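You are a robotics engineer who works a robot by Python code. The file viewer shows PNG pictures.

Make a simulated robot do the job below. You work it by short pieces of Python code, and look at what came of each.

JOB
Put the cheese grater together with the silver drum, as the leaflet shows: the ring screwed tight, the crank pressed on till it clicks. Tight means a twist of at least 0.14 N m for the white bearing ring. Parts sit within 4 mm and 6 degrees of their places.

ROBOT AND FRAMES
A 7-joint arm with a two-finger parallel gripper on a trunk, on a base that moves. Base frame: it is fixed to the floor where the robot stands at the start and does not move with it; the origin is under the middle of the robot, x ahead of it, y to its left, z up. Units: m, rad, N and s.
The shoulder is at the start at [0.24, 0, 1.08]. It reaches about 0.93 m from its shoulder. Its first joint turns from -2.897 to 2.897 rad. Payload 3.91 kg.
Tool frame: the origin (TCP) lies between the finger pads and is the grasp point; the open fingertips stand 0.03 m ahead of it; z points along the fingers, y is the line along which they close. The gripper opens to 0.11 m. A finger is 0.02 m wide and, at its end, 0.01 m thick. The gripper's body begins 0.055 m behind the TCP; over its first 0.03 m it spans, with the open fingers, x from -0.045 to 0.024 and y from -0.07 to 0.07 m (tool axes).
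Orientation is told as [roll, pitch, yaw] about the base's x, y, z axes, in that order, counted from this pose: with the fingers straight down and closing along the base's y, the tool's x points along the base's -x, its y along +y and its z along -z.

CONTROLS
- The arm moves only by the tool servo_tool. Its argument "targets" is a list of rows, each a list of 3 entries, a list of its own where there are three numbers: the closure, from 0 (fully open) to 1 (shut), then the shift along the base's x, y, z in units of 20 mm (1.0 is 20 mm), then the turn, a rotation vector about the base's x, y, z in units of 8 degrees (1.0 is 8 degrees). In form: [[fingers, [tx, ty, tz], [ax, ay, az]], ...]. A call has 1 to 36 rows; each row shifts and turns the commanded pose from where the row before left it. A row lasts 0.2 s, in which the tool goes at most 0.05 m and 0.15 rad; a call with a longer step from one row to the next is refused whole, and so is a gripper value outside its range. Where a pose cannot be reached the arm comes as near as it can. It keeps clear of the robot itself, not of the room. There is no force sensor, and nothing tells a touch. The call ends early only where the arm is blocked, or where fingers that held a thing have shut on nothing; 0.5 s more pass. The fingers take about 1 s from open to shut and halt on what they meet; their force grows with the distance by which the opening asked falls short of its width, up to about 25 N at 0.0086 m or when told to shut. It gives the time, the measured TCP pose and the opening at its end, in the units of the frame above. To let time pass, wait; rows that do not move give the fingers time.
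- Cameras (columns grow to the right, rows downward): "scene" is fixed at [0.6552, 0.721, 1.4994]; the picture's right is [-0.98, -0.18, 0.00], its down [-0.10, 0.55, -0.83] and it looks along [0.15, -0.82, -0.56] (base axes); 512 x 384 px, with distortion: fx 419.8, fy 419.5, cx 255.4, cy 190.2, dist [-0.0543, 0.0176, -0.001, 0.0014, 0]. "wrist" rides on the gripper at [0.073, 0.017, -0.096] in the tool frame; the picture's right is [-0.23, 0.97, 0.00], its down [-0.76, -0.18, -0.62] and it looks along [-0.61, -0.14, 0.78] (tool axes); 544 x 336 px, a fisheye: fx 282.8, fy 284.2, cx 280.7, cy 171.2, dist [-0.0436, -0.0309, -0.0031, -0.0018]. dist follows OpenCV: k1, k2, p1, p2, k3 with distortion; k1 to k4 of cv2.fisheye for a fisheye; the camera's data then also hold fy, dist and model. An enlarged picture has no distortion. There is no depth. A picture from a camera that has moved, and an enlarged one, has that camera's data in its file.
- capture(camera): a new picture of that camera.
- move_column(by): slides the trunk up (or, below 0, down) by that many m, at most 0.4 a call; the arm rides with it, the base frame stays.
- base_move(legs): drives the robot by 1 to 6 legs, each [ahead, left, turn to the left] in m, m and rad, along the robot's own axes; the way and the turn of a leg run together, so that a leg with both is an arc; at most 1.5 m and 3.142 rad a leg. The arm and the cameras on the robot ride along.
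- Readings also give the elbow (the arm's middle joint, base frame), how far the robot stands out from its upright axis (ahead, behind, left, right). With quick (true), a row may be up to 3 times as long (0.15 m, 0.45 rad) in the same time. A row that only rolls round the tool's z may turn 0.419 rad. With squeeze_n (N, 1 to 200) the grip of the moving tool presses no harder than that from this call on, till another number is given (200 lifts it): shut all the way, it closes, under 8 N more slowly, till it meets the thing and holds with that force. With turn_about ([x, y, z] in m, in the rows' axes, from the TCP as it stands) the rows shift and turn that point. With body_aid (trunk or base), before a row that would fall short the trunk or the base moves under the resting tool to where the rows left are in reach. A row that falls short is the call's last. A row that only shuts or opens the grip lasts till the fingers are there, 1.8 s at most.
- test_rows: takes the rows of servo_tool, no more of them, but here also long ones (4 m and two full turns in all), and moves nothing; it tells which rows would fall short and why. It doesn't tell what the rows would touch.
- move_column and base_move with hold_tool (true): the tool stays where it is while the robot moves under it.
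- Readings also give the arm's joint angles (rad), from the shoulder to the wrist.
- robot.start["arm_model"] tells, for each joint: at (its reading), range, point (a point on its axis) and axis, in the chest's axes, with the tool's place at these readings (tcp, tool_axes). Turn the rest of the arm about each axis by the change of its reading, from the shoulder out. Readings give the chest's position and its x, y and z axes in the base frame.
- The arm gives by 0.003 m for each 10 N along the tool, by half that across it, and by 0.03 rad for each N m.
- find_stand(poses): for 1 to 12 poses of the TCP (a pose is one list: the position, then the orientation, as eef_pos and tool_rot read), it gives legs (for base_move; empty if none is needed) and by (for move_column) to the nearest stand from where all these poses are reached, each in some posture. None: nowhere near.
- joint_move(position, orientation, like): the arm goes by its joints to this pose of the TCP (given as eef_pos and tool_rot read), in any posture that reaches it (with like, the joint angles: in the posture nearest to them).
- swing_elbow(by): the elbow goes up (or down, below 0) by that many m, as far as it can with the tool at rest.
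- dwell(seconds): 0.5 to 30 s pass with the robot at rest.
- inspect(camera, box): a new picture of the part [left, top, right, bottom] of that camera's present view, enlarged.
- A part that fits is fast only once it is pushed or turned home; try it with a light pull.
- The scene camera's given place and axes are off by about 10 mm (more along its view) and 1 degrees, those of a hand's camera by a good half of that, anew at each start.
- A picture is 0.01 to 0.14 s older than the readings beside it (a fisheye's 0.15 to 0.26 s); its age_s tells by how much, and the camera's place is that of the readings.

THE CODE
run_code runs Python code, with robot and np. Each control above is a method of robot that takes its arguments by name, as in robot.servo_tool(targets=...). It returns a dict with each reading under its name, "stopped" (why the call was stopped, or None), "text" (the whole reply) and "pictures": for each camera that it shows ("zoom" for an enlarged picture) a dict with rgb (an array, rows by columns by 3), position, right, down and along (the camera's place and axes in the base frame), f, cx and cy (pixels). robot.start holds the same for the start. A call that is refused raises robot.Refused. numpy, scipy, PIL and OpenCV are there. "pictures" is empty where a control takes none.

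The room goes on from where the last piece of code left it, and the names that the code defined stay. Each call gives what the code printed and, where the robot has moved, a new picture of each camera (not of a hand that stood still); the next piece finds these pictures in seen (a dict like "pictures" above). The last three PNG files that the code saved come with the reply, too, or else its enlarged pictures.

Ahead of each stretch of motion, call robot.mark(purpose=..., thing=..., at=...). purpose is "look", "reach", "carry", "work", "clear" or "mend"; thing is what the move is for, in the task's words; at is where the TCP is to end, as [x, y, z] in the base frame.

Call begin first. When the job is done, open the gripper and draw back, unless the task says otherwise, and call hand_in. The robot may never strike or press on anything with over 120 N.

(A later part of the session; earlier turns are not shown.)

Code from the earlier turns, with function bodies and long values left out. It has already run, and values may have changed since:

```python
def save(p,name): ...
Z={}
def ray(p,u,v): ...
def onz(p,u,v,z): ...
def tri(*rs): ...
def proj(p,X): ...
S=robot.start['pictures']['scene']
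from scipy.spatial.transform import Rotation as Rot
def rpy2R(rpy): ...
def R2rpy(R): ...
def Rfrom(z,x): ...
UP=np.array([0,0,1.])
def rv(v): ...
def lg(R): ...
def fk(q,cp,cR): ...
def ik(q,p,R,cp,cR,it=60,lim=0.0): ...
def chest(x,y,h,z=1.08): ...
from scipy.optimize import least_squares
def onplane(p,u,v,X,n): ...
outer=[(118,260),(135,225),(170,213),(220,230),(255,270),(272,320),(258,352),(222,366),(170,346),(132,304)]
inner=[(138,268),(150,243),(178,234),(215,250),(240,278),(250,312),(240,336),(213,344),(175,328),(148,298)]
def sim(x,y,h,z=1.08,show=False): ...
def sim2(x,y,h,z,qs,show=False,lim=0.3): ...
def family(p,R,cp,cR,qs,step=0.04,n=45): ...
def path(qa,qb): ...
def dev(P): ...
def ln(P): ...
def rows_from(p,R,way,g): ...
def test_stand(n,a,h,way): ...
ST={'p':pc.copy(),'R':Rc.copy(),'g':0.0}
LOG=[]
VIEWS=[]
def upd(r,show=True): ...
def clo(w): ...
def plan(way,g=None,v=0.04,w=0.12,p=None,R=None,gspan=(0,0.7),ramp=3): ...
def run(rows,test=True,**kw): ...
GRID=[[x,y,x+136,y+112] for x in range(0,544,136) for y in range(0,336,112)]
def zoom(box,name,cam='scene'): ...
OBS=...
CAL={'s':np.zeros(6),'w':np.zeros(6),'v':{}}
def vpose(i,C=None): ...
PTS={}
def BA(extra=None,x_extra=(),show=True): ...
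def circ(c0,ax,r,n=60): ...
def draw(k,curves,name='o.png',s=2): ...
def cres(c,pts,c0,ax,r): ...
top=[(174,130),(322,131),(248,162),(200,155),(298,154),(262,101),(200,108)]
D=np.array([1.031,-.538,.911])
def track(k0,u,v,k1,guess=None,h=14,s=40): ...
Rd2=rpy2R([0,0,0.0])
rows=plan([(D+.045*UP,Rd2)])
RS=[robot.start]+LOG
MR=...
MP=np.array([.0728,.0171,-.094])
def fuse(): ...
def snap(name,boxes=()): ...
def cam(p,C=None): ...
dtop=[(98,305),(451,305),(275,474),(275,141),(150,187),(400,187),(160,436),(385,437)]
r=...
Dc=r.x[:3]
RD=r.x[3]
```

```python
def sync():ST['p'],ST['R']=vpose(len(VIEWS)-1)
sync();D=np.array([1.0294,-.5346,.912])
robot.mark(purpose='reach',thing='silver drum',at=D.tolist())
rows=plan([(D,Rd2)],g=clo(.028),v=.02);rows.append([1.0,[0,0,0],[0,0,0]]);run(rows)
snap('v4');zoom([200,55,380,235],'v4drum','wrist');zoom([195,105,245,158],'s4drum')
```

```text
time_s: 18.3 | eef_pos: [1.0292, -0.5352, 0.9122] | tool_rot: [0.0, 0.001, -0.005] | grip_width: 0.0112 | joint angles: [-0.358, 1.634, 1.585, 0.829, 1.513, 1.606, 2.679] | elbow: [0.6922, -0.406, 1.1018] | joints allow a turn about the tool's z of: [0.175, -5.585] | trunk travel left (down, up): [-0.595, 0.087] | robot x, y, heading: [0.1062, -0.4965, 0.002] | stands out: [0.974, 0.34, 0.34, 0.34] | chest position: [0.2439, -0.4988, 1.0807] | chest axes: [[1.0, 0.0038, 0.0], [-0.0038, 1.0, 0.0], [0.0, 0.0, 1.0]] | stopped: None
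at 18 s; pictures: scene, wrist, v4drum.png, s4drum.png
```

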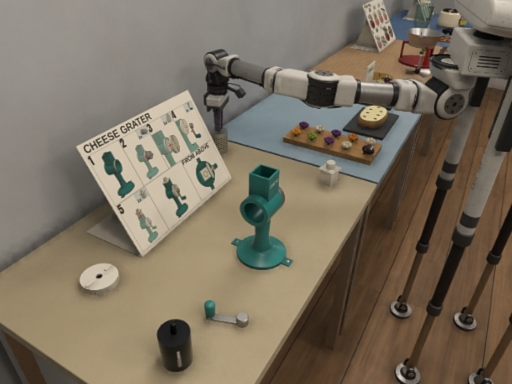

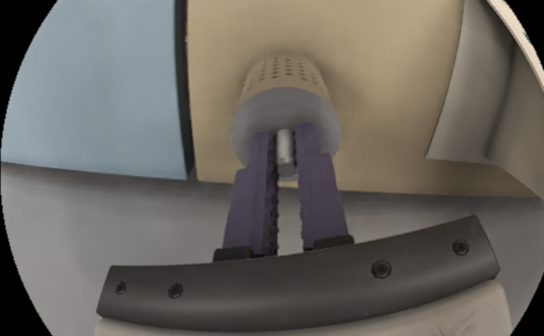

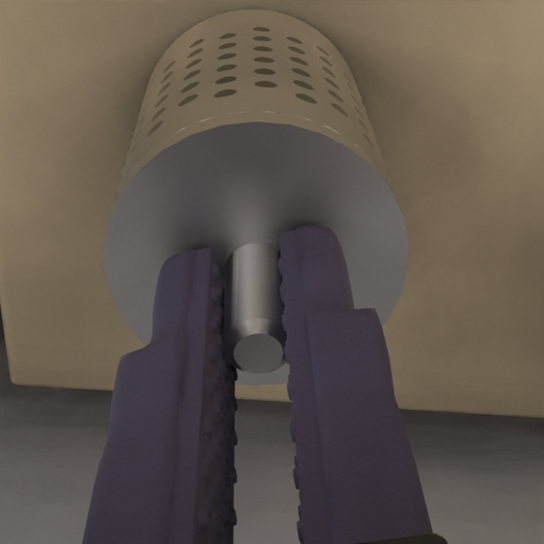

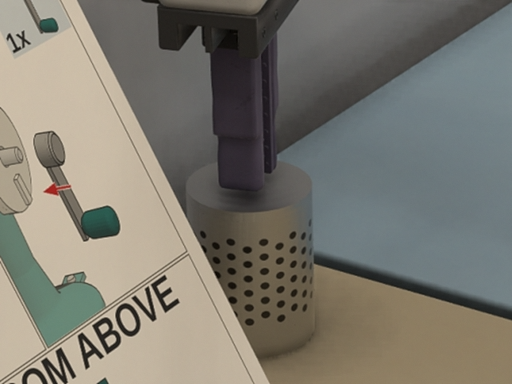

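```python
from scipy.ndimage import map_coordinates,gaussian_filter
def edges(k,X,s=4,thr=3.0):
    c=cam(k);uv=proj(c,X);im=np.asarray(c['rgb']).astype(float);im=gaussian_filter(im,(.8,.8,0));t=np.gradient(uv,axis=0);n=np.c_[t[:,1],-t[:,0]];n/=np.linalg.norm(n,axis=1)[:,None];out=[]
    ss=np.arange(-s-1,s+1.01,.25)
    for p,d in zip(uv,n):
        P=p+ss[:,None]*d
        if P.min()<1 or P[:,0].max()>im.shape[1]-2 or P[:,1].max()>im.shape[0]-2:continue
        v=np.mean([np.stack([map_coordinates(im[...,ch],[P[:,1]+o*d[0],P[:,0]-o*d[1]],order=1) for ch in range(3)],1) for o in(-1.5,0,1.5)],0)
        g=np.linalg.norm(v[8:]-v[:-8],axis=1)/2;i=g.argmax()
        if g[i]>thr and 0<i<len(g)-1:out.append(P[i+4])
    return np.array(out)
def cres_px(c,pts,c0,ax,r):
    pts=np.asarray(pts,float);Rm=np.stack([c['right'],c['down'],c['along']],1);o=c['position']
    def f(P):
        d=np.c_[(P[:,0]-c['cx'])/c['f'],(P[:,1]-c['cy'])/c['f'],np.ones(len(P))]@Rm.T;X=o+d*(((c0-o)@ax)/(d@ax))[:,None];return np.linalg.norm(X-c0,axis=1)-r
    e=f(pts);return e/np.hypot(f(pts+[.5,0])-e,f(pts+[0,.5])-e)*.5
def cw(c,pts,c0,ax,r):return cres_px(c,pts,c0,ax,r)*min(1,np.sqrt(12/len(pts)))/0.7
OBS['pin'].append(('v4drum',259,353.5))
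BC={('v1mouth','mi'):[(120,190),(160,137),(255,111),(340,131),(383,190),(350,238),(255,266),(165,245)],('v1mouth','mo'):[(102,190),(140,133),(258,98),(360,121),(412,187),(255,280),(150,253)],('head','fi'):inner,('head','fo'):outer}
def bmodel(x):
    a=np.array([np.cos(x[3]),np.sin(x[3]),0]);M=x[:3]
    return a,{'mi':(M,x[5]),'mo':(M,x[6]),'fi':(M+a*x[4],x[7]),'fo':(M+a*x[4],x[6])}
def extra(C,P,x,gc,pr):
    a,cs=bmodel(x);n=np.array([a[1],-a[0],0]);out=[]
    for (k,nm),pts in BC.items():
        e=cw(gc(k),pts,cs[nm][0],a,cs[nm][1]);out.append(e)
        if pr:print(k,nm,len(pts),np.sqrt(np.mean(cres_px(gc(k),pts,cs[nm][0],a,cs[nm][1])**2)).round(2),end='; ')
    out.append(np.array([(P['scrN']-P['scrn'])@a,((P['scrN']+P['scrn'])/2-x[:3])@n,P['scrN'][2]-P['scrn'][2],(P['hop_NA']-P['hop_Na'])@n,P['hop_NA'][2]-P['hop_Na'][2],P['bpin'][2]-P['pin'][2]])/.0003)
    return np.concatenate(out)
xb,sd=BA(extra,[.772,-.08,.95,1.25,.085,.031,.036,.026],show=False);print(xb,sd)
a,cs=bmodel(xb)
for k,nm in list(BC)+[('v2mouth','mi'),('v2mouth','mo')]:BC[(k,nm)]=edges(k,circ(cs[nm][0],a,cs[nm][1]),s=4,thr=2)
xb,sd=BA(extra,xb,show=False);print(xb,sd,np.degrees(xb[3]));a,cs=bmodel(xb)
draw('v1mouth',[circ(c0,a,r) for c0,r in cs.values()],'o.png');draw('head',[circ(c0,a,r) for c0,r in cs.values()],'o2.png')
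print({k:PTS[k] for k in ['scrN','scrn','hop_NA','hop_Na','ptop','pin']})
```

```text
tool s1fing [0.0021 0.0006]
v1mouth mi 8 1.03; v1mouth mo 7 1.09; head fi 10 1.19; head fo 10 1.14; cost 62.00561642832257 scene [ 0.0016 -0.0014 -0.018   0.002  -0.005  -0.0226] wrist [-0.0027 -0.0037 -0.005   0.007   0.0016  0.0011] sd [0.0008 0.0007 0.001  0.0019 0.0016 0.0021]
[ 0.7726 -0.0761  0.9494  1.2489  0.0777  0.0306  0.0359  0.026 ] [0.0012 0.0018 0.0012 0.0047 0.0023 0.0001 0.0001 0.0002]
  tool s1fing [0.0023 0.0008]
v1mouth mi 53 0.42; v1mouth mo 59 0.69; head fi 49 1.02; head fo 60 0.32; v2mouth mi 55 0.32; v2mouth mo 58 0.58; cost 48.41188203546116 scene [-0.0011  0.0022 -0.0175  0.0046 -0.0026 -0.0252] wrist [-0.0027 -0.0036 -0.0054  0.0075  0.0015  0.0003] sd [0.0008 0.0007 0.001  0.0018 0.0015 0.002 ]
[ 0.7716 -0.0782  0.9502  1.257   0.083   0.0307  0.0362  0.0259] [0.0011 0.0016 0.0011 0.0038 0.002  0.0001 0.0001 0.0001] 72.02078395384217
{'scrN': array([ 0.8531, -0.0624,  0.8067]), 'scrn': array([ 0.7149, -0.0175,  0.8067]), 'hop_NA': array([ 0.8142, -0.0241,  1.0358]), 'hop_Na': array([ 0.7989, -0.0721,  1.0355]), 'ptop': array([ 0.6394, -0.4118,  0.8742]), 'pin': array([ 1.0294, -0.5345,  0.9047])}
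at 18 s; pictures: o.png, o2.png
```

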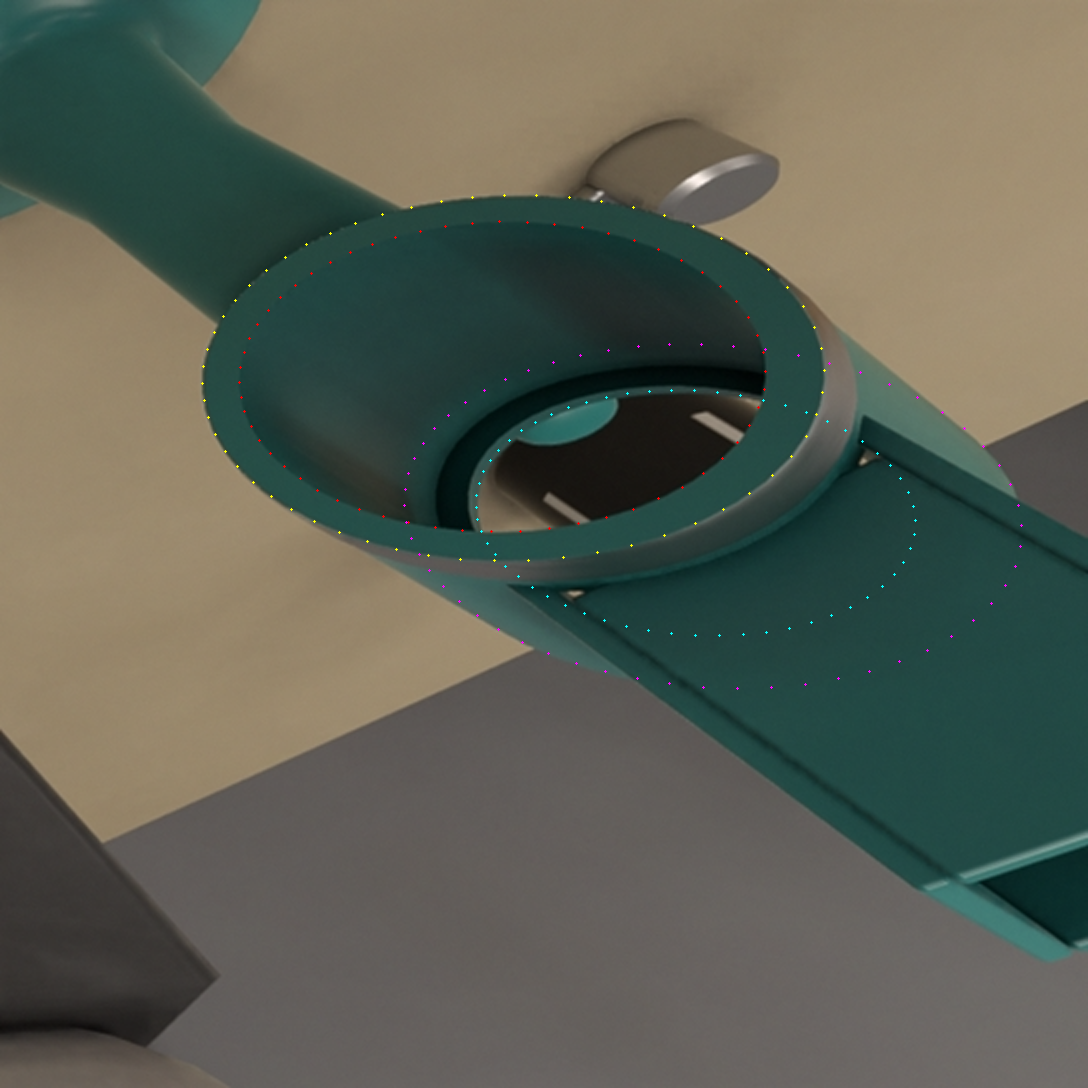

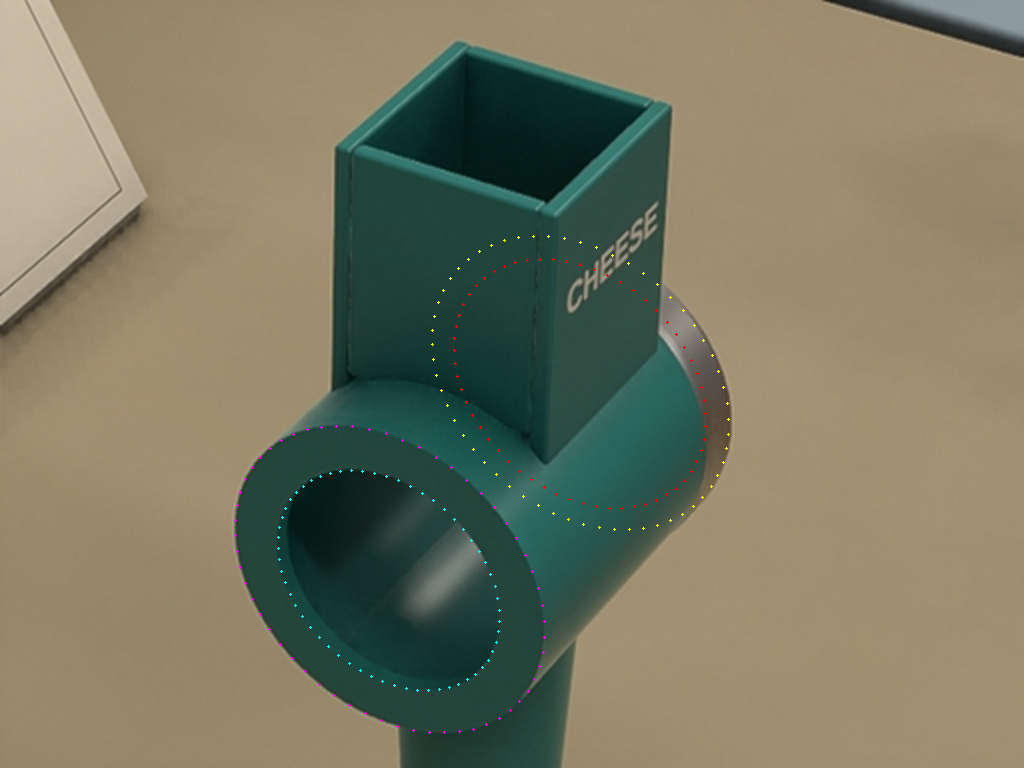

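```python
A=a.copy();N=np.array([A[1],-A[0],0]);M=xb[:3].copy();Rh=Rfrom(A,-N);sync()
def na(X):X=np.asarray(X);return np.array([X@N,X@A,X[2]])
def fna(n,a,z):return n*N+a*A+z*UP
def mix(Ra,Rb,s):return rv(lg(Rb@Ra.T)*s)@Ra
print(na(M),na(D),na(PTS['lframe']),na(PTS['ptop']))
pre=M-.137*A
way=[(D+.05*UP-.025*N,ST['R']),(fna(.90,-.12,.995),mix(ST['R'],Rh,.5)),(pre,Rh)]
rows=plan(way,w=.115);print(len(rows))
robot.mark(purpose='carry',thing='silver drum',at=(M-.033*A).tolist())
r=run(rows)
if r:snap('v5',GRID);zoom([200,55,380,235],'v5drum','wrist');zoom([235,135,330,230],'s5drum')
```

```text
[0.7581 0.1638 0.9502] [ 1.1441 -0.1907  0.912 ] [ 1.0076 -0.0396  0.8111] [ 0.7353 -0.1943  0.8742]
18
time_s: 22.4 | eef_pos: [0.729, -0.2074, 0.9499] | tool_rot: [1.574, -0.004, -0.318] | grip_width: 0.0111 | joint angles: [-1.026, 2.098, 2.381, 2.299, 2.562, 1.997, 2.065] | elbow: [0.5343, -0.2293, 1.2413] | joints allow a turn about the tool's z of: [0.873, -5.061] | trunk travel left (down, up): [-0.595, 0.087] | robot x, y, heading: [0.1062, -0.4965, 0.002] | stands out: [0.65, 0.34, 0.343, 0.34] | chest position: [0.2442, -0.4988, 1.0805] | chest axes: [[1.0, 0.0037, -0.0004], [-0.0037, 1.0, 0.0], [0.0004, 0.0, 1.0]] | stopped: None
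at 22 s; pictures: scene, wrist, v5drum.png, s5drum.png
```

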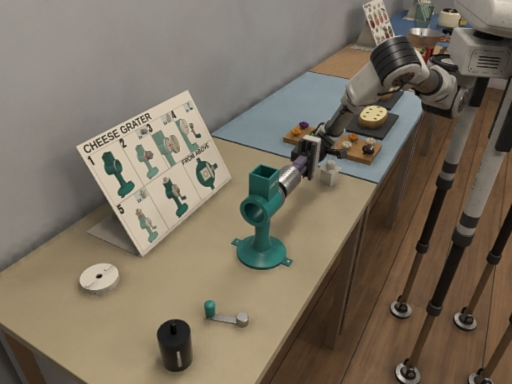

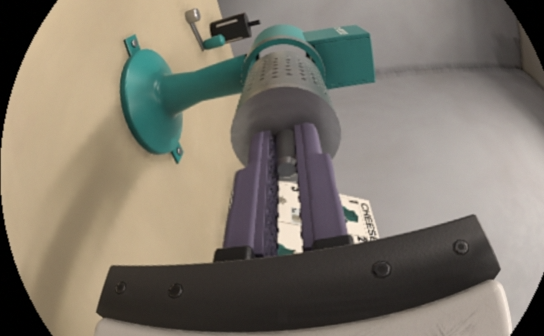

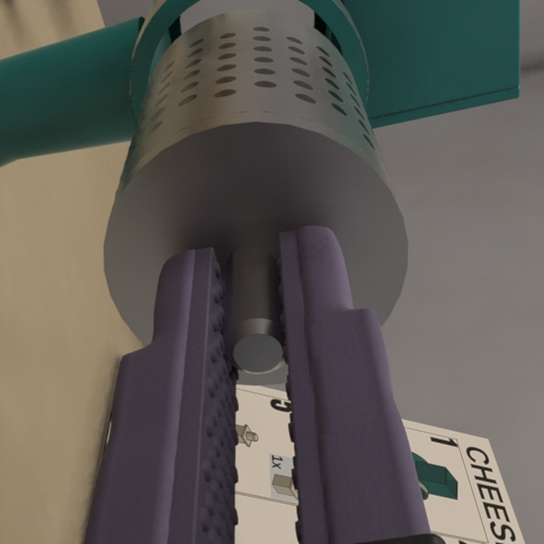

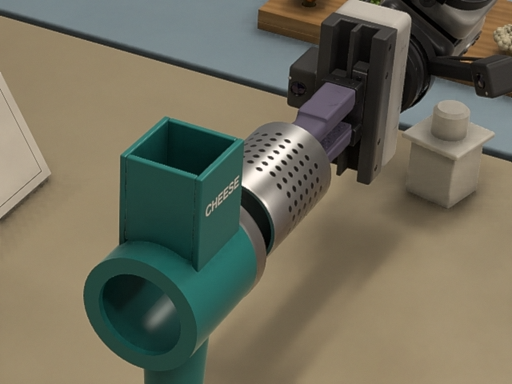

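```python
zoom([228,10,338,120],'v5mouth','wrist');zoom([100,25,230,170],'v5foot','wrist');zoom([175,0,270,60],'v5crank','wrist')
```

```text
at 22 s; pictures: v5mouth.png, v5foot.png, v5crank.png
```

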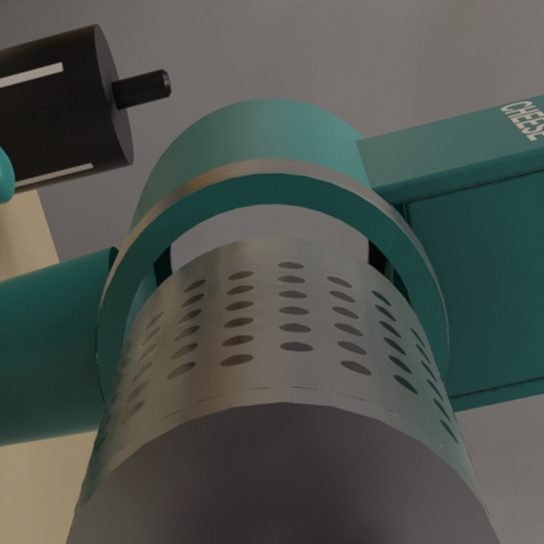

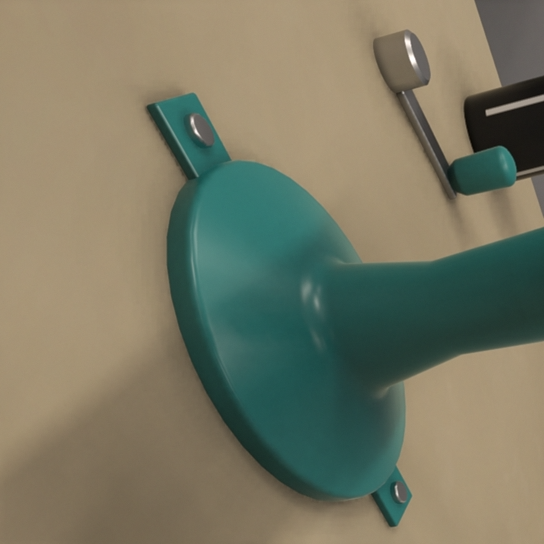

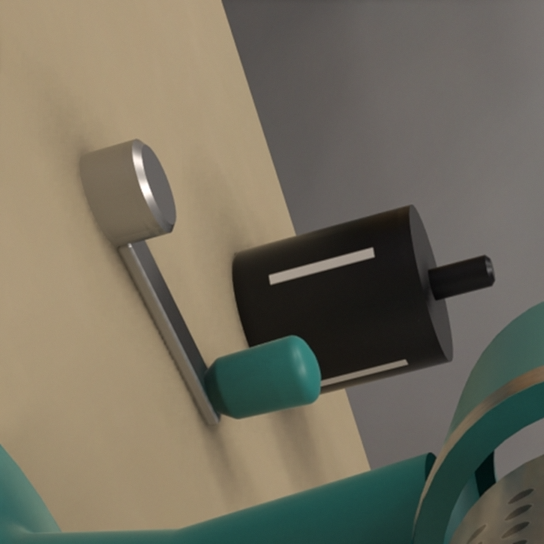

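```python
zoom([300,10,390,100],'v5hop','wrist');zoom([265,150,315,200],'s5d');draw('v5mouth',[circ(c0,a,r) for c0,r in cs.values()],'o.png')
```

```text
at 22 s; pictures: v5hop.png, s5d.png, o.png
```

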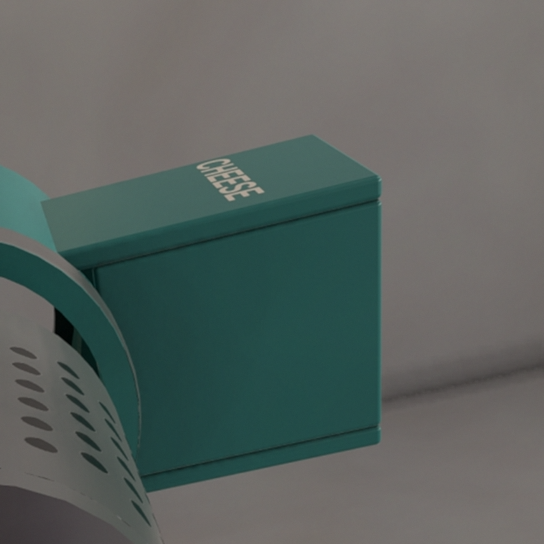

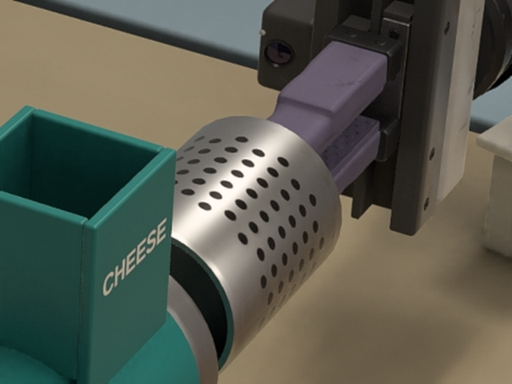

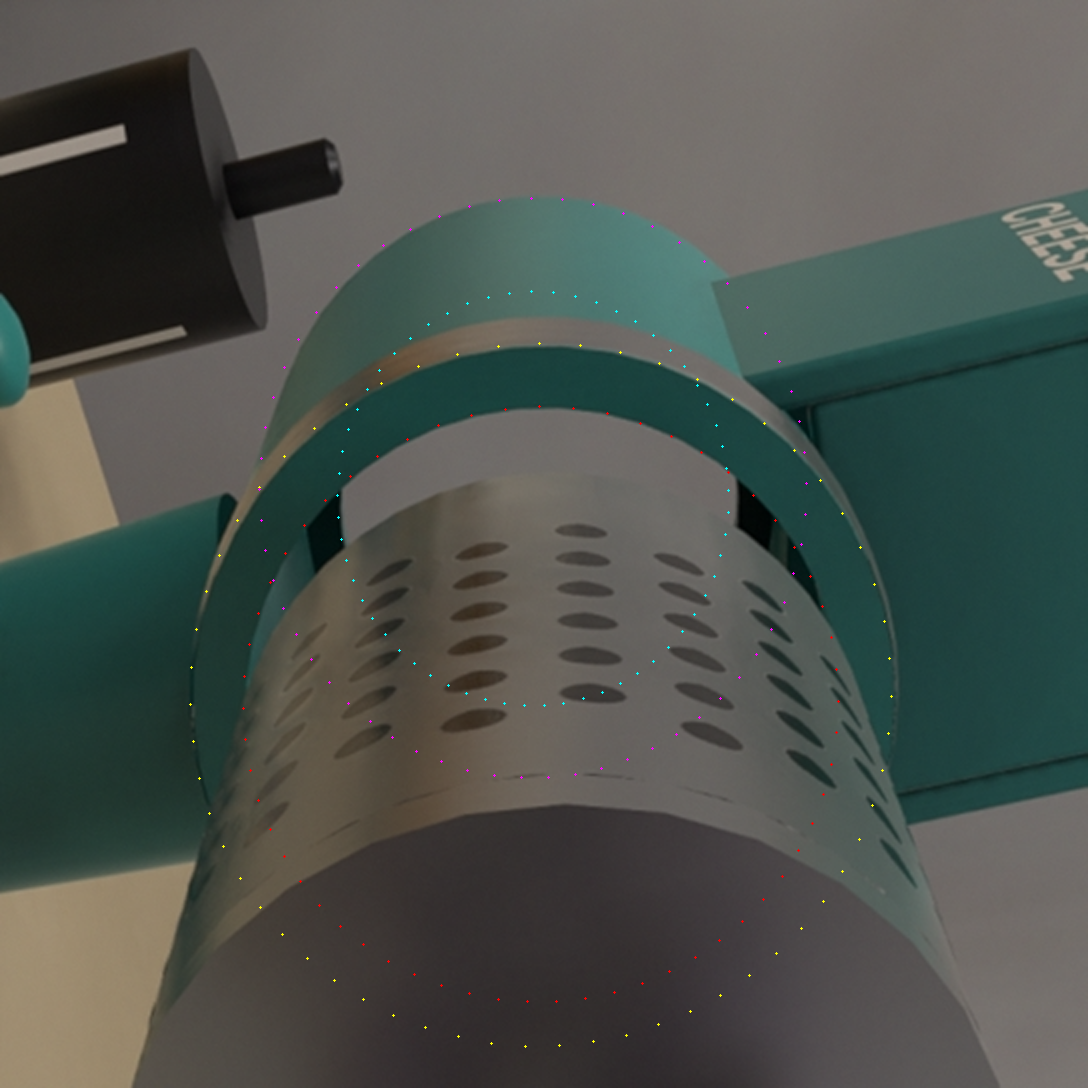

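```python
OBS['scrn'].append(('v5foot',203,129.5));OBS['scrN'].append(('v5foot',402.5,492))
OBS['hub'].append(('v5crank',158.5,186));OBS['bpin'].append(('v5crank',491.5,270))
OBS['hop_Na'].append(('v5hop',382,443));OBS['hop_na']=[('head',336,52),('v5hop',381,176)];OBS['hop_nA']=[('head',277,107),('v5hop',312,134)]
OBS['bs1']=[('black',246.5,226),('wcrank',266,300)] if False else OBS['bpin'];del OBS['bs1']
def sel(k,X,f):
    uv=proj(cam(k),X);return uv,np.array([f(*p) for p in uv])
def edg(k,c0,ax,r,f,s=4,thr=2):
    e=edges(k,circ(c0,ax,r,90),s,thr);return np.array([p for p in e if f(*p)])
BC[('v5mouth','mi')]=edg('v5mouth',cs['mi'][0],a,cs['mi'][1],lambda u,v:v<243)
BC[('v5mouth','mo')]=edg('v5mouth',cs['mo'][0],a,cs['mo'][1],lambda u,v:v<260 or(u<110 and 335<v<380) or (u>440 and 335<v<380))
BC[('v5mouth','fo')]=edg('v5mouth',cs['fo'][0],a,cs['fo'][1],lambda u,v:v<180 and u<350)
BC[('head','mo')]=edg('head',cs['mo'][0],a,cs['mo'][1],lambda u,v:u>340 and v<245)
xb,sd=BA(extra,xb,show=False);print(xb,sd,np.degrees(xb[3]));a,cs=bmodel(xb)
A=a.copy();N=np.array([A[1],-A[0],0]);M=xb[:3].copy();Rh=Rfrom(A,-N);sync();p,R=ST['p'],ST['R']
print('tcp-M',na(p-M),'z axis',na(R[:,2]))
p4,R4=vpose(4);print('drum in tool (from table)',R4.T@(PTS['pin']-p4),R4.T@-UP)
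t0=p+R@(R4.T@(PTS['pin']-.0258*UP-p4));ax0=R@R4.T@-UP
DC={('v5drum',0):edg('v5drum',t0,ax0,RD,lambda u,v:v<330 and not(u>300 and v>300 and u<385)),('v5mouth',1):edg('v5mouth',t0+.078*ax0,ax0,RD,lambda u,v:v<330 and (u<215 or u>365),s=6),
('s5d',0):edg('s5d',t0,ax0,RD,lambda u,v:(v<125 and u>225) or (u>270 and v<225 and v<u-130+20),s=6),('s5d',1):[(187,242),(208,263),(224,291),(233,322),(231,351)]}
def dm(x):ax=A+x[3]*N+x[4]*UP;ax/=np.linalg.norm(ax);return [x[:3],x[:3]+x[6]*ax],ax
def f(x):
    c2,ax=dm(x);return np.concatenate([cw(cam(k),pts,c2[i],ax,x[5]) for (k,i),pts in DC.items()]+[[(x[6]-.078)/.001]])
r=least_squares(f,np.r_[t0,0,0,RD,.078],loss='soft_l1',x_scale=1e-3);c2,ax=dm(r.x);print(r.x,r.cost,na(c2[0]-M),na(c2[1]-M),'pred',na(t0-M),na(t0+.078*ax0-M))
draw('s5d',[circ(c2[0],ax,r.x[5]),circ(c2[1],ax,r.x[5]),circ(M,A,xb[6])],'o.png');draw('v5mouth',[circ(c2[0],ax,r.x[5]),circ(c2[1],ax,r.x[5]),circ(M,A,xb[5])],'o2.png')
```

```text
tool s1fing [0.0025 0.001 ]
v1mouth mi 53 0.44; v1mouth mo 59 0.71; head fi 49 1.0; head fo 60 0.31; v2mouth mi 55 0.31; v2mouth mo 58 0.6; v5mouth mi 20 0.74; v5mouth mo 33 0.68; v5mouth fo 23 0.21; head mo 20 0.29; cost 69.48139954093692 scene [-0.0007  0.0041 -0.0155  0.0062 -0.0028 -0.0266] wrist [-0.0025 -0.0038 -0.0057  0.0065  0.0009 -0.0023] sd [0.0006 0.0006 0.0007 0.0013 0.0011 0.0015]
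[ 0.7709 -0.0789  0.95    1.2571  0.0842  0.0307  0.0361  0.0258] [0.0008 0.0007 0.0006 0.0016 0.0003 0.0001 0.0001 0.0001] 72.02466876356401
tcp-M [-0.0004 -0.1361  0.    ] z axis [0.0027 1.     0.0001]
drum in tool (from table) [0.0004 0.0009 0.0072] [-0.0024  0.0006  1.    ]
[ 0.7388 -0.1748  0.9507  0.009   0.0001  0.0303  0.0781] 17.358892948128744 [-0.0009 -0.1011  0.0007] [-0.0002 -0.023   0.0007] pred [-0.0006 -0.1031  0.001 ] [-0.0003 -0.0251  0.001 ]
at 22 s; pictures: o.png, o2.png
```

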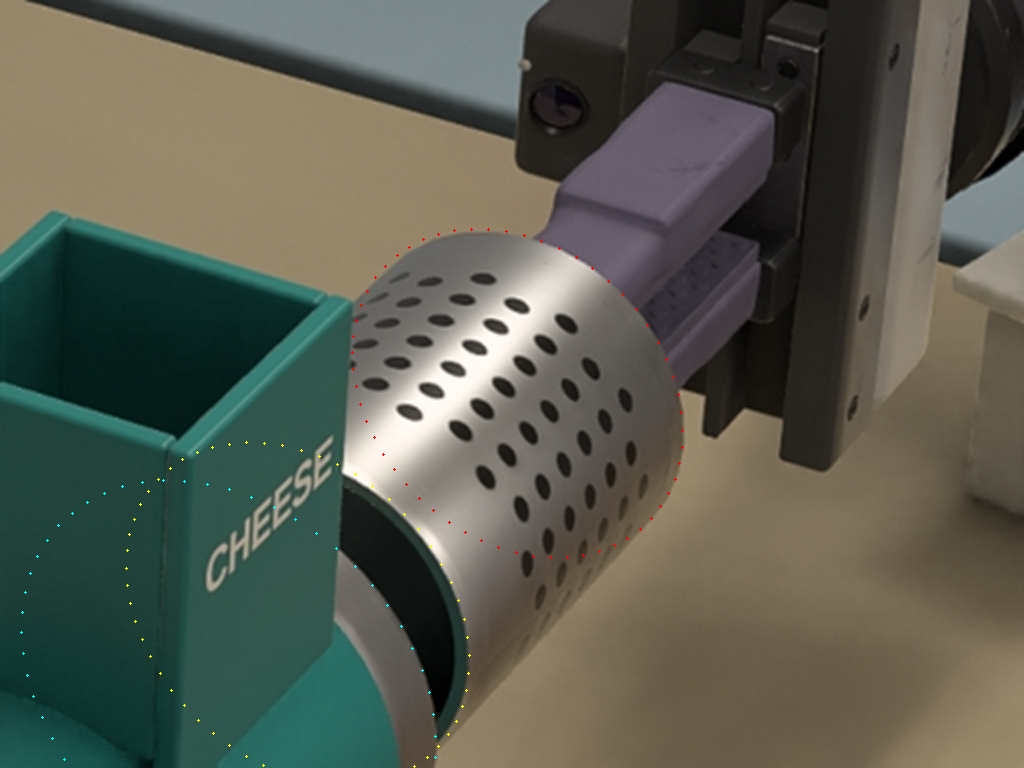

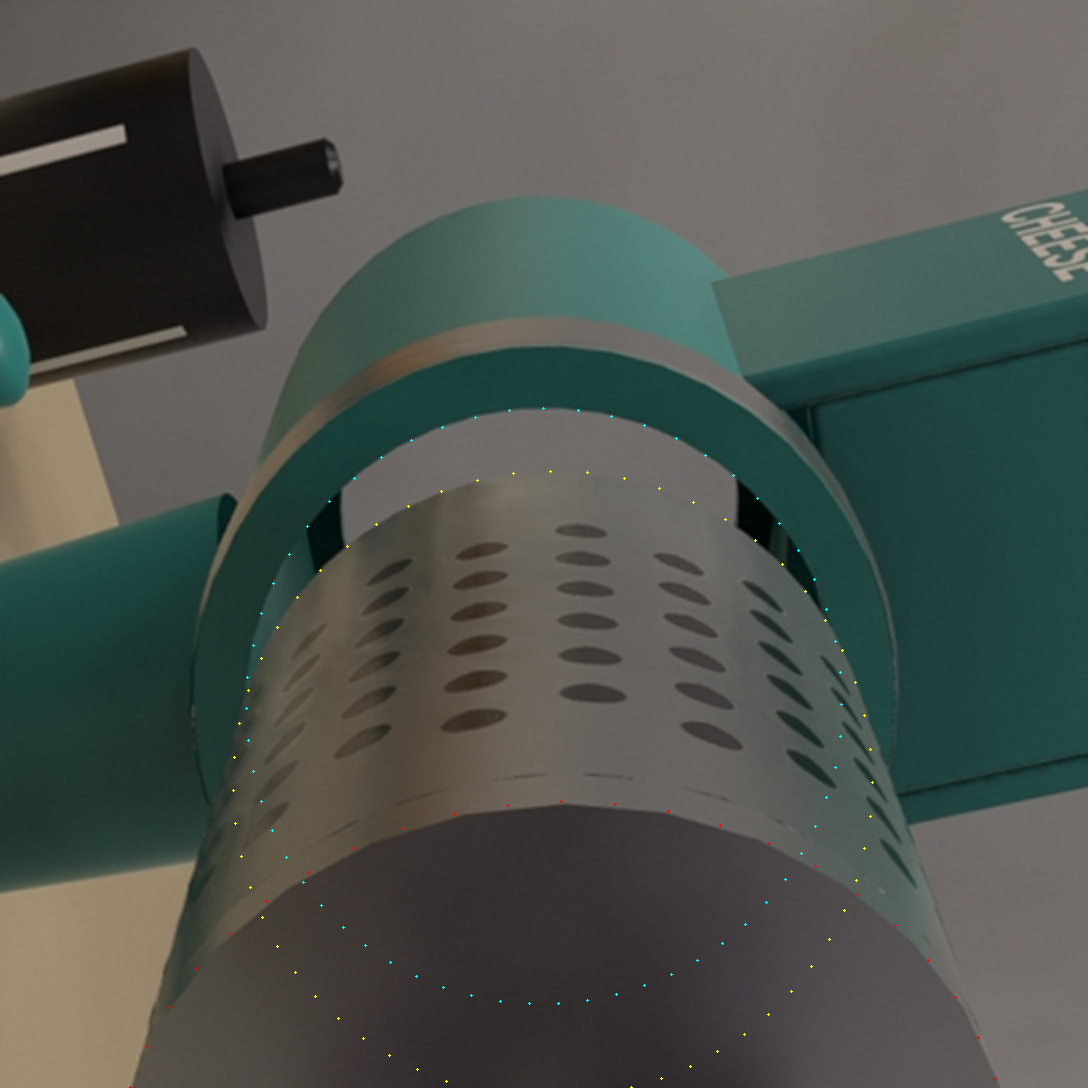

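```python
Rin=rv([0,0,.004])@ST['R'];p0=ST['p']+.0006*N-.0008*UP
rows=plan([(p0+.012*A,Rin),(p0+.034*A,Rin)],v=.009);print(len(rows));run(rows)
snap('v6');sync();print(na(ST['p']-(p0+.034*A)),lg(ST['R']@Rin.T));zoom([228,10,338,120],'v6mouth','wrist');zoom([265,150,315,200],'s6d')
```

```text
7
time_s: 24.1 | eef_pos: [0.7401, -0.1767, 0.9494] | tool_rot: [1.574, -0.004, -0.318] | grip_width: 0.0111 | joint angles: [-1.101, 2.079, 2.361, 2.238, 2.651, 1.929, 2.14] | elbow: [0.5128, -0.2171, 1.2332] | joints allow a turn about the tool's z of: [0.873, -5.236] | trunk travel left (down, up): [-0.595, 0.087] | robot x, y, heading: [0.1062, -0.4965, 0.002] | stands out: [0.661, 0.34, 0.359, 0.34] | chest position: [0.244, -0.4987, 1.0801] | chest axes: [[1.0, 0.0037, -0.0001], [-0.0037, 1.0, 0.0], [0.0001, 0.0, 1.0]] | stopped: None
[ 0.0007 -0.0011  0.0002] [ 0.0035 -0.     -0.0059]
at 24 s; pictures: scene, wrist, v6mouth.png, s6d.png
```

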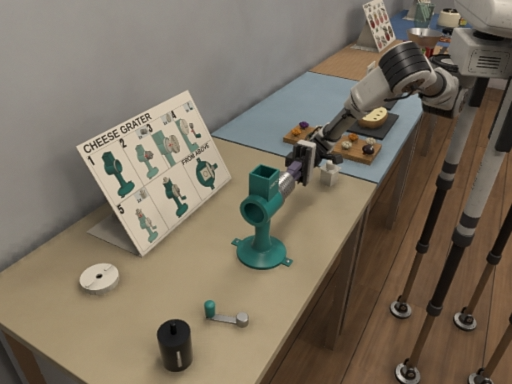

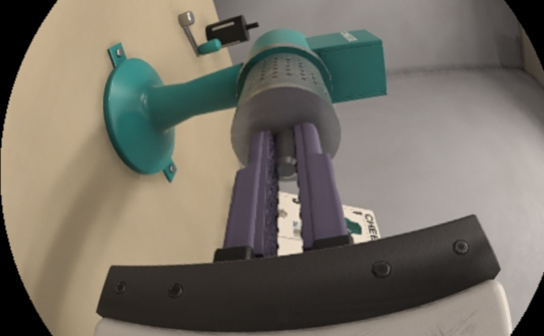

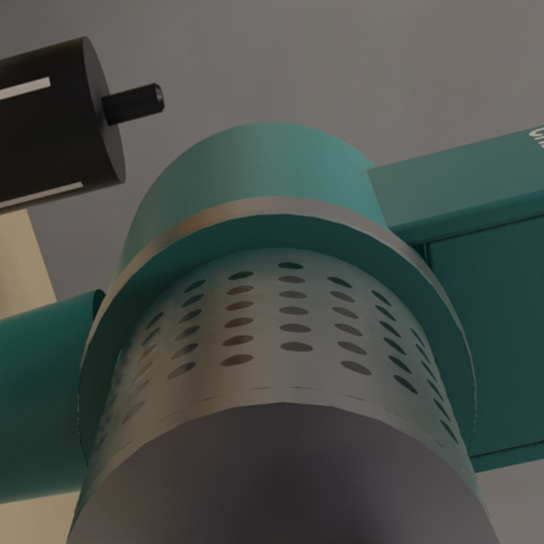

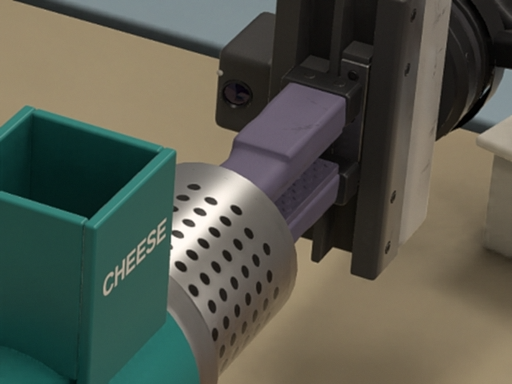

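```python
tgt=M-.031*A+.0003*N-.0009*UP
rows=plan([(tgt,Rh)],v=.016);print(len(rows));run(rows)
snap('v7');sync();print(na(ST['p']-tgt),lg(ST['R']@Rh.T));zoom([200,40,380,220],'v7drum','wrist');zoom([230,160,300,230],'s7')
```

```text
7
time_s: 25.9 | eef_pos: [0.7618, -0.1099, 0.9501] | tool_rot: [1.573, -0.003, -0.314] | grip_width: 0.0111 | joint angles: [-1.232, 2.016, 2.309, 2.084, 2.793, 1.778, 2.279] | elbow: [0.4802, -0.1894, 1.2124] | joints allow a turn about the tool's z of: [0.873, -5.236] | trunk travel left (down, up): [-0.595, 0.087] | robot x, y, heading: [0.1062, -0.4966, 0.002] | stands out: [0.683, 0.34, 0.418, 0.34] | chest position: [0.2456, -0.4986, 1.0788] | chest axes: [[1.0, 0.0034, 0.0001], [-0.0034, 1.0, 0.0005], [-0.0001, -0.0005, 1.0]] | stopped: None
[ 0.0004 -0.0018  0.0002] [-0.0004 -0.0037  0.0009]
at 26 s; pictures: scene, wrist, v7drum.png, s7.png
```

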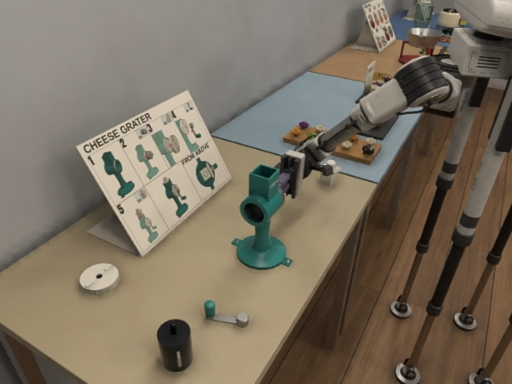

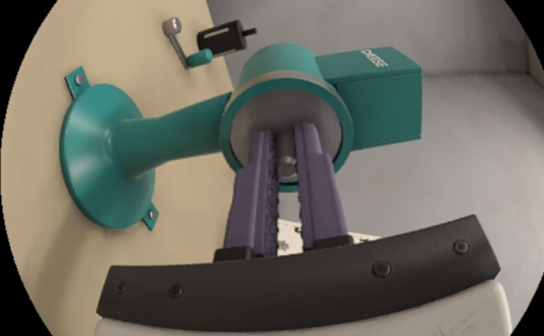

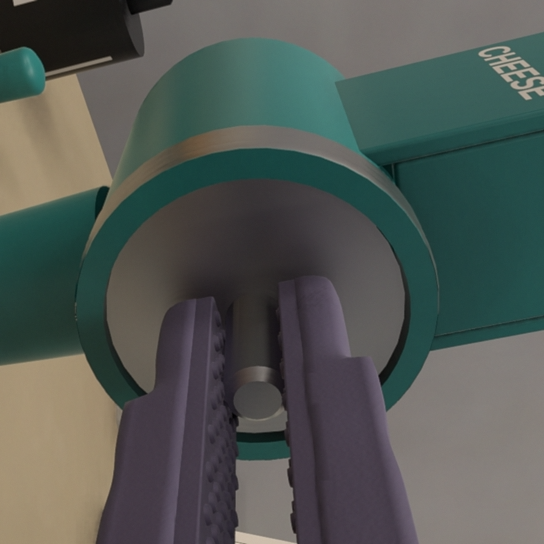

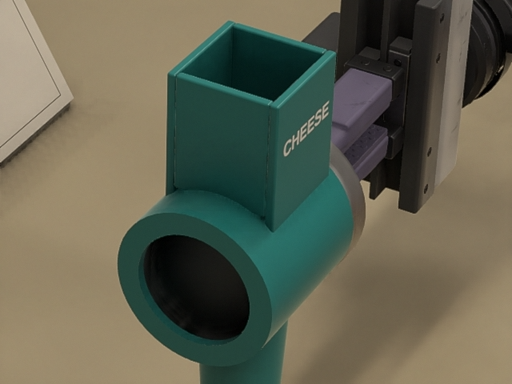

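```python
BC[('v7drum','mi')]=edg('v7drum',cs['mi'][0],a,cs['mi'][1],lambda u,v:v<370)
BC[('v7drum','mo')]=edg('v7drum',cs['mo'][0],a,cs['mo'][1],lambda u,v:v<240 or 300<v<400 or (240<u<285))
BC[('v7drum','fo')]=edg('v7drum',cs['fo'][0],a,cs['fo'][1],lambda u,v:v<110 and u<335)
xb,sd=BA(extra,xb,show=False);print(xb,sd);a,cs=bmodel(xb);M=xb[:3].copy()
c=cam('ring');rt=[(85,212),(105,158),(180,97),(300,71),(380,92),(412,150),(385,215),(300,275),(190,297),(115,270)];rb=[(228,338),(190,338),(260,333),(335,300),(385,262),(140,323)]
def f(x):return np.r_[cres_px(c,rt,x[:3],UP,x[3]),cres_px(c,rb,np.array([x[0],x[1],.8005]),UP,x[3])]
r=least_squares(f,[1.126,.127,.818,.042],x_scale=1e-3);print(r.x,r.fun.round(1));RG=r.x[:3];RR=r.x[3];print(na(RG),'hole',onz(c,250,179,RG[2]),np.linalg.norm(onz(c,220,184,RG[2])-onz(c,280,174,RG[2])))
draw('ring',[circ(RG,UP,RR),circ([RG[0],RG[1],.8005],UP,RR)])
zoom([60,130,160,270],'leafL');c=cam(S)
bl=onz(c,141,256,.801);print('leaflet bottom left',na(bl),'top left',na(onplane(c,77,146,bl,A)),'back',na(onz(c,87,232,.801)))
print('hub',na(PTS['hub']),'knob',na(tri(ray(cam('crank'),122,110),ray(cam('v5crank'),290,371))[0]),'black',na(PTS['bpin']),'shoulder',na(ST['chest'][:3]+[.1,0,0]))
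```

```text
tool s1fing [0.0025 0.001 ]
v1mouth mi 53 0.41; v1mouth mo 59 0.69; head fi 49 1.01; head fo 60 0.3; v2mouth mi 55 0.32; v2mouth mo 58 0.59; v5mouth mi 20 0.76; v5mouth mo 33 0.77; v5mouth fo 23 0.21; head mo 20 0.3; v7drum mi 48 1.8; v7drum mo 42 1.35; v7drum fo 25 0.33; cost 122.32682183219063 scene [-0.0014  0.0036 -0.0156  0.0058 -0.0022 -0.0263] wrist [-0.0024 -0.0037 -0.0057  0.0067  0.0005 -0.0018] sd [0.0006 0.0005 0.0006 0.0013 0.001  0.0013]
[ 0.7711 -0.0791  0.95    1.2557  0.0841  0.0306  0.0361  0.0258] [0.0007 0.0006 0.0006 0.0015 0.0003 0.0001 0.0001 0.0001]
[1.1243 0.1398 0.816  0.0423] [-1.4 -0.6  0.3 -0.5  1.9  1.1 -0.  -0.4  1.5 -1.9  1.7  2.4  1.  -3.8
 -3.   1.6]
[1.0263 0.4799 0.816 ] hole [1.1241 0.1398 0.816 ] 0.01552333232526142
leaflet bottom left [1.0036 0.3683 0.801 ] top left [1.1505 0.3683 1.0636] back [1.1888 0.3725 0.801 ]
hub [0.6873 0.4127 0.8194] knob [0.7516 0.4331 0.8365] black [0.7494 0.548  0.9045] shoulder [ 0.4814 -0.3677  1.0801]
at 26 s; pictures: o.png, leafL.png
```

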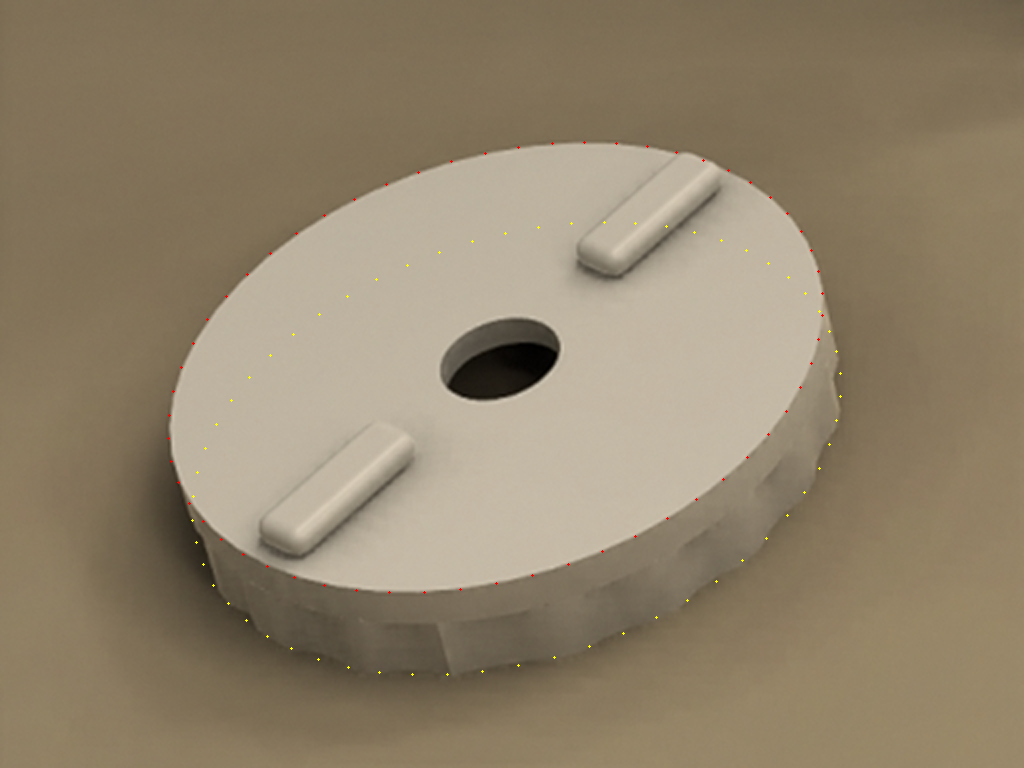

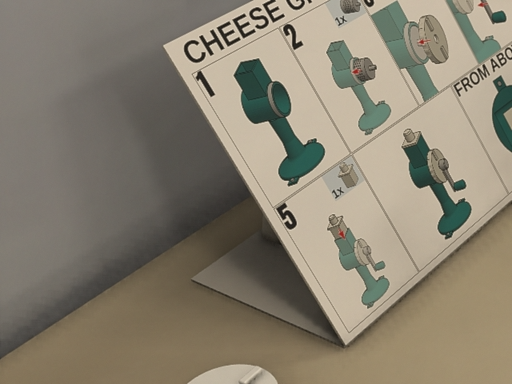

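```python
def boxpts(lo,hi,n=4):return np.array(np.meshgrid(*[np.linspace(l,h,n) for l,h in zip(lo,hi)])).reshape(3,-1).T
def handpts(w):
    return np.vstack([boxpts([-.01,s*w/2,-.055],[.01,s*(w/2+.012),.03]) for s in(1,-1)]+[boxpts([-.045,-.07,-.105],[.024,.07,-.055],6),boxpts([-.07,-.02,-.12],[-.04,.02,-.065]),boxpts([.055,-.005,-.135],[.11,.045,-.08]),boxpts([-.04,-.04,-.245],[.04,.04,-.105],5)])
def dbox(P,lo,hi):return np.linalg.norm(np.maximum(np.maximum(np.array(lo)-P,P-np.array(hi)),0),axis=1)
def clear(P):
    Q=np.c_[P@N,P@A,P[:,2]];m=na(M)
    t=np.clip(((Q[:,0]-1.0)*.15+(Q[:,2]-.8)*.264)/(.15**2+.264**2),0,1)
    return dict(table=Q[:,2].min()-.801,barrel=np.hypot(np.maximum(np.hypot(Q[:,0]-m[0],Q[:,2]-m[2])-.036,0),np.maximum(np.maximum(m[1]-Q[:,1],Q[:,1]-m[1]-.084),0)).min(),hopper=dbox(Q,[m[0]-.025,m[1]+.015,.8],[m[0]+.025,m[1]+.066,1.036]).min(),
      pusher=dbox(Q,[.70,-.23,.8],[.77,-.16,.875]).min(),black=dbox(Q,[.72,.518,.8],[.78,.578,.905]).min(),
      leaf=np.hypot(np.hypot(Q[:,0]-1-.15*t,Q[:,2]-.8-.264*t),np.maximum(np.maximum(-.055-Q[:,1],Q[:,1]-.37),0)).min())
def poses_of(rows,p=None,R=None):
    p=(ST['p'] if p is None else p).copy();R=(ST['R'] if R is None else R).copy();out=[]
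    for g,t,w in rows:p=p+np.array(t)*.02;R=rv(np.radians(np.array(w)*8))@R;out.append((p,R,g))
    return out
def check(rows,p=None,R=None,held=None,w=None):
    best={}
    for i,(p,R,g) in enumerate(poses_of(rows,p,R)):
        H=handpts(w or .11*(1-g))
        if held is not None:H=np.vstack([H,held])
        for k,v in clear(H@R.T+p).items():
            if k not in best or v<best[k][0]:best[k]=(round(float(v),3),i)
    print(len(rows),best)
sync();ZZ=np.array([0,0,1.])
def Rpr(pitch,roll):return rv(-np.radians(pitch)*N)@Rh@rv(np.radians(roll)*ZZ)
way1=[(ST['p']-.035*A,Rh),(fna(.78,.06,.975),Rpr(20,-30)),(fna(.84,.045,1.02),Rpr(45,-68)),(fna(.91,.035,1.055),Rpr(68,-105)),(fna(.98,.03,1.06),Rpr(90,-140))]
g0=ST['g'];ST['g']=clo(.03);rows1=[[clo(.03),[0,0,0],[0,0,0]]]+plan(way1,g=0.0,w=.145,gspan=(.2,.9));ST['g']=g0
check(rows1);print(robot.test_rows(targets=rows1)['text'])
pc,Rc=ST['p'],ST['R']
for n,a_ in [(.42,-.25),(.40,-.20),(.36,-.25),(.36,-.20),(.33,-.17),(.3,-.2),(.3,-.15),(.25,-.12)]:
    way=[(M-.075*A,Rh),(M-.022*A,Rh),(M-.10*A,Rh)]
    cp,cR=chest(*(fna(n,a_,0)[:2]-[.24,0]),0);mm=[max([t[0] for t in family(M-d*A,Rh,cp,cR,[-1,2,2.4,2,2.4,2,2.2],n=20)]) for d in(.075,.022)]
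    print(n,a_,np.round(mm,2),'crank dist',np.hypot(.687-n,.413-a_).round(3),test_stand(n,a_,0,way)[:110])
```

```text
25 {'table': (0.078, 0), 'barrel': (0.003, 0), 'hopper': (0.018, 0), 'pusher': (0.036, 2), 'black': (0.358, 0), 'leaf': (0.087, 24)}
every row is in reach
0.42 -0.25 [0.02 0.06] crank dist 0.715 would fall short: row 1, 2, 3 (row 1: the arm would meet the robot's body; short by 0.265 m and 0.0 rad; anoth
0.4 -0.2 [-0.    0.03] crank dist 0.677 would fall short: row 1, 2, 3 (row 1: the arm would meet the robot's body; short by 0.216 m and 0.0 rad; anoth
0.36 -0.25 [0.06 0.11] crank dist 0.739 would fall short: row 1, 2, 3 (row 1: joint 3, 5 at its end (1 is at the shoulder); short by 0.134 m and 0.017
0.36 -0.2 [0.02 0.06] crank dist 0.695 would fall short: row 1, 2, 3 (row 1: the arm would meet the robot's body; short by 0.176 m and 0.0 rad; anoth
0.33 -0.17 [0.03 0.06] crank dist 0.684 would fall short: row 1, 2, 3 (row 1: the arm would meet the robot's body; short by 0.119 m and 0.0 rad; anoth
0.3 -0.2 [0.06 0.1 ] crank dist 0.725 would fall short: row 1, 2, 3 (row 1: joint 3, 5 at its end (1 is at the shoulder); short by 0.025 m and 0.017
0.3 -0.15 [0.03 0.06] crank dist 0.683 would fall short: row 1, 2, 3 (row 1: joint 3, 5 at its end (1 is at the shoulder); short by 0.013 m and 0.017
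0.25 -0.12 [0.03 0.06] crank dist 0.689 every row is in reach
at 26 s; pictures: scene, wrist
```

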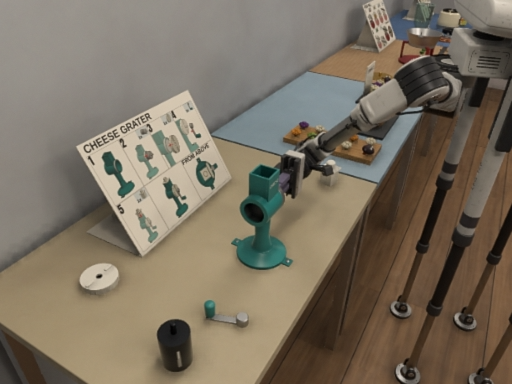

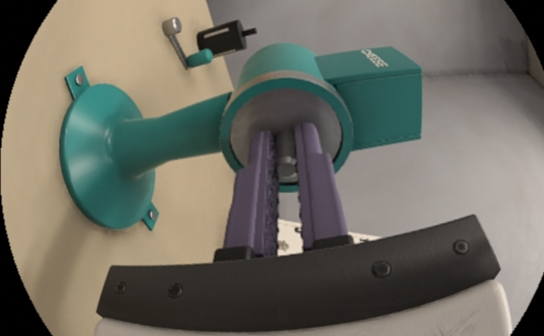

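```python
robot.mark(purpose='clear',thing='silver drum',at=way1[-1][0].tolist())
run(rows1);snap('v8');sync()
def test_stand(n,a,h,way):
    x=ST['chest'];Q0=rv([0,0,x[3]]);s0=np.array([x[0],x[1],0])+Q0@[.1,0,0];Q=Q0@rv([0,0,-h]);s=fna(n,a,0)
    w=[(Q@(np.array(p)-s)+s0,Q@R) for p,R in way]
    return robot.test_rows(targets=rows_from(ST['p'],ST['R'],w,ST['g']))['text']
def arm():
    x=ST['chest'];return np.array([na(P) for P in fk(LOG[-1]['joint angles'],x[:3],rv([0,0,x[3]]))[2]])
print(arm())
G=RG.copy();G[2]=.834
for n,a_ in [(.48,.05),(.48,.08),(.47,.1)]:
    print(n,a_,test_stand(n,a_,0,[(G+.06*UP,Rpr(90,-200)),(G,Rpr(90,-200)),(G+.22*UP-.05*N,Rpr(90,-230))])[:120])
```

```text
time_s: 31.8 | eef_pos: [0.9414, -0.2718, 1.0606] | tool_rot: [0.002, 0.001, 2.128] | grip_width: 0.11 | joint angles: [-0.881, 1.826, 1.445, 1.007, 1.415, 1.808, 0.857] | elbow: [0.5905, -0.2507, 1.1732] | joints allow a turn about the tool's z of: [2.094, -3.84] | trunk travel left (down, up): [-0.595, 0.087] | robot x, y, heading: [0.1062, -0.4965, 0.002] | stands out: [0.903, 0.34, 0.34, 0.34] | chest position: [0.2458, -0.4981, 1.0789] | chest axes: [[1.0, 0.0037, -0.0001], [-0.0037, 1.0, 0.0001], [0.0001, -0.0001, 1.0]] | stopped: None
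[[ 0.4812 -0.3674  1.18  ]
 [ 0.4812 -0.3674  1.08  ]
 [ 0.5193 -0.2701  1.1072]
 [ 0.6404 -0.0568  1.1751]
 [ 0.7442 -0.0051  1.2077]
 [ 0.9791  0.0318  1.2659]
 [ 0.9793  0.0317  1.1959]]
0.48 0.05 every row is in reach
0.48 0.08 every row is in reach
0.47 0.1 every row is in reach
at 32 s; pictures: scene, wrist
```

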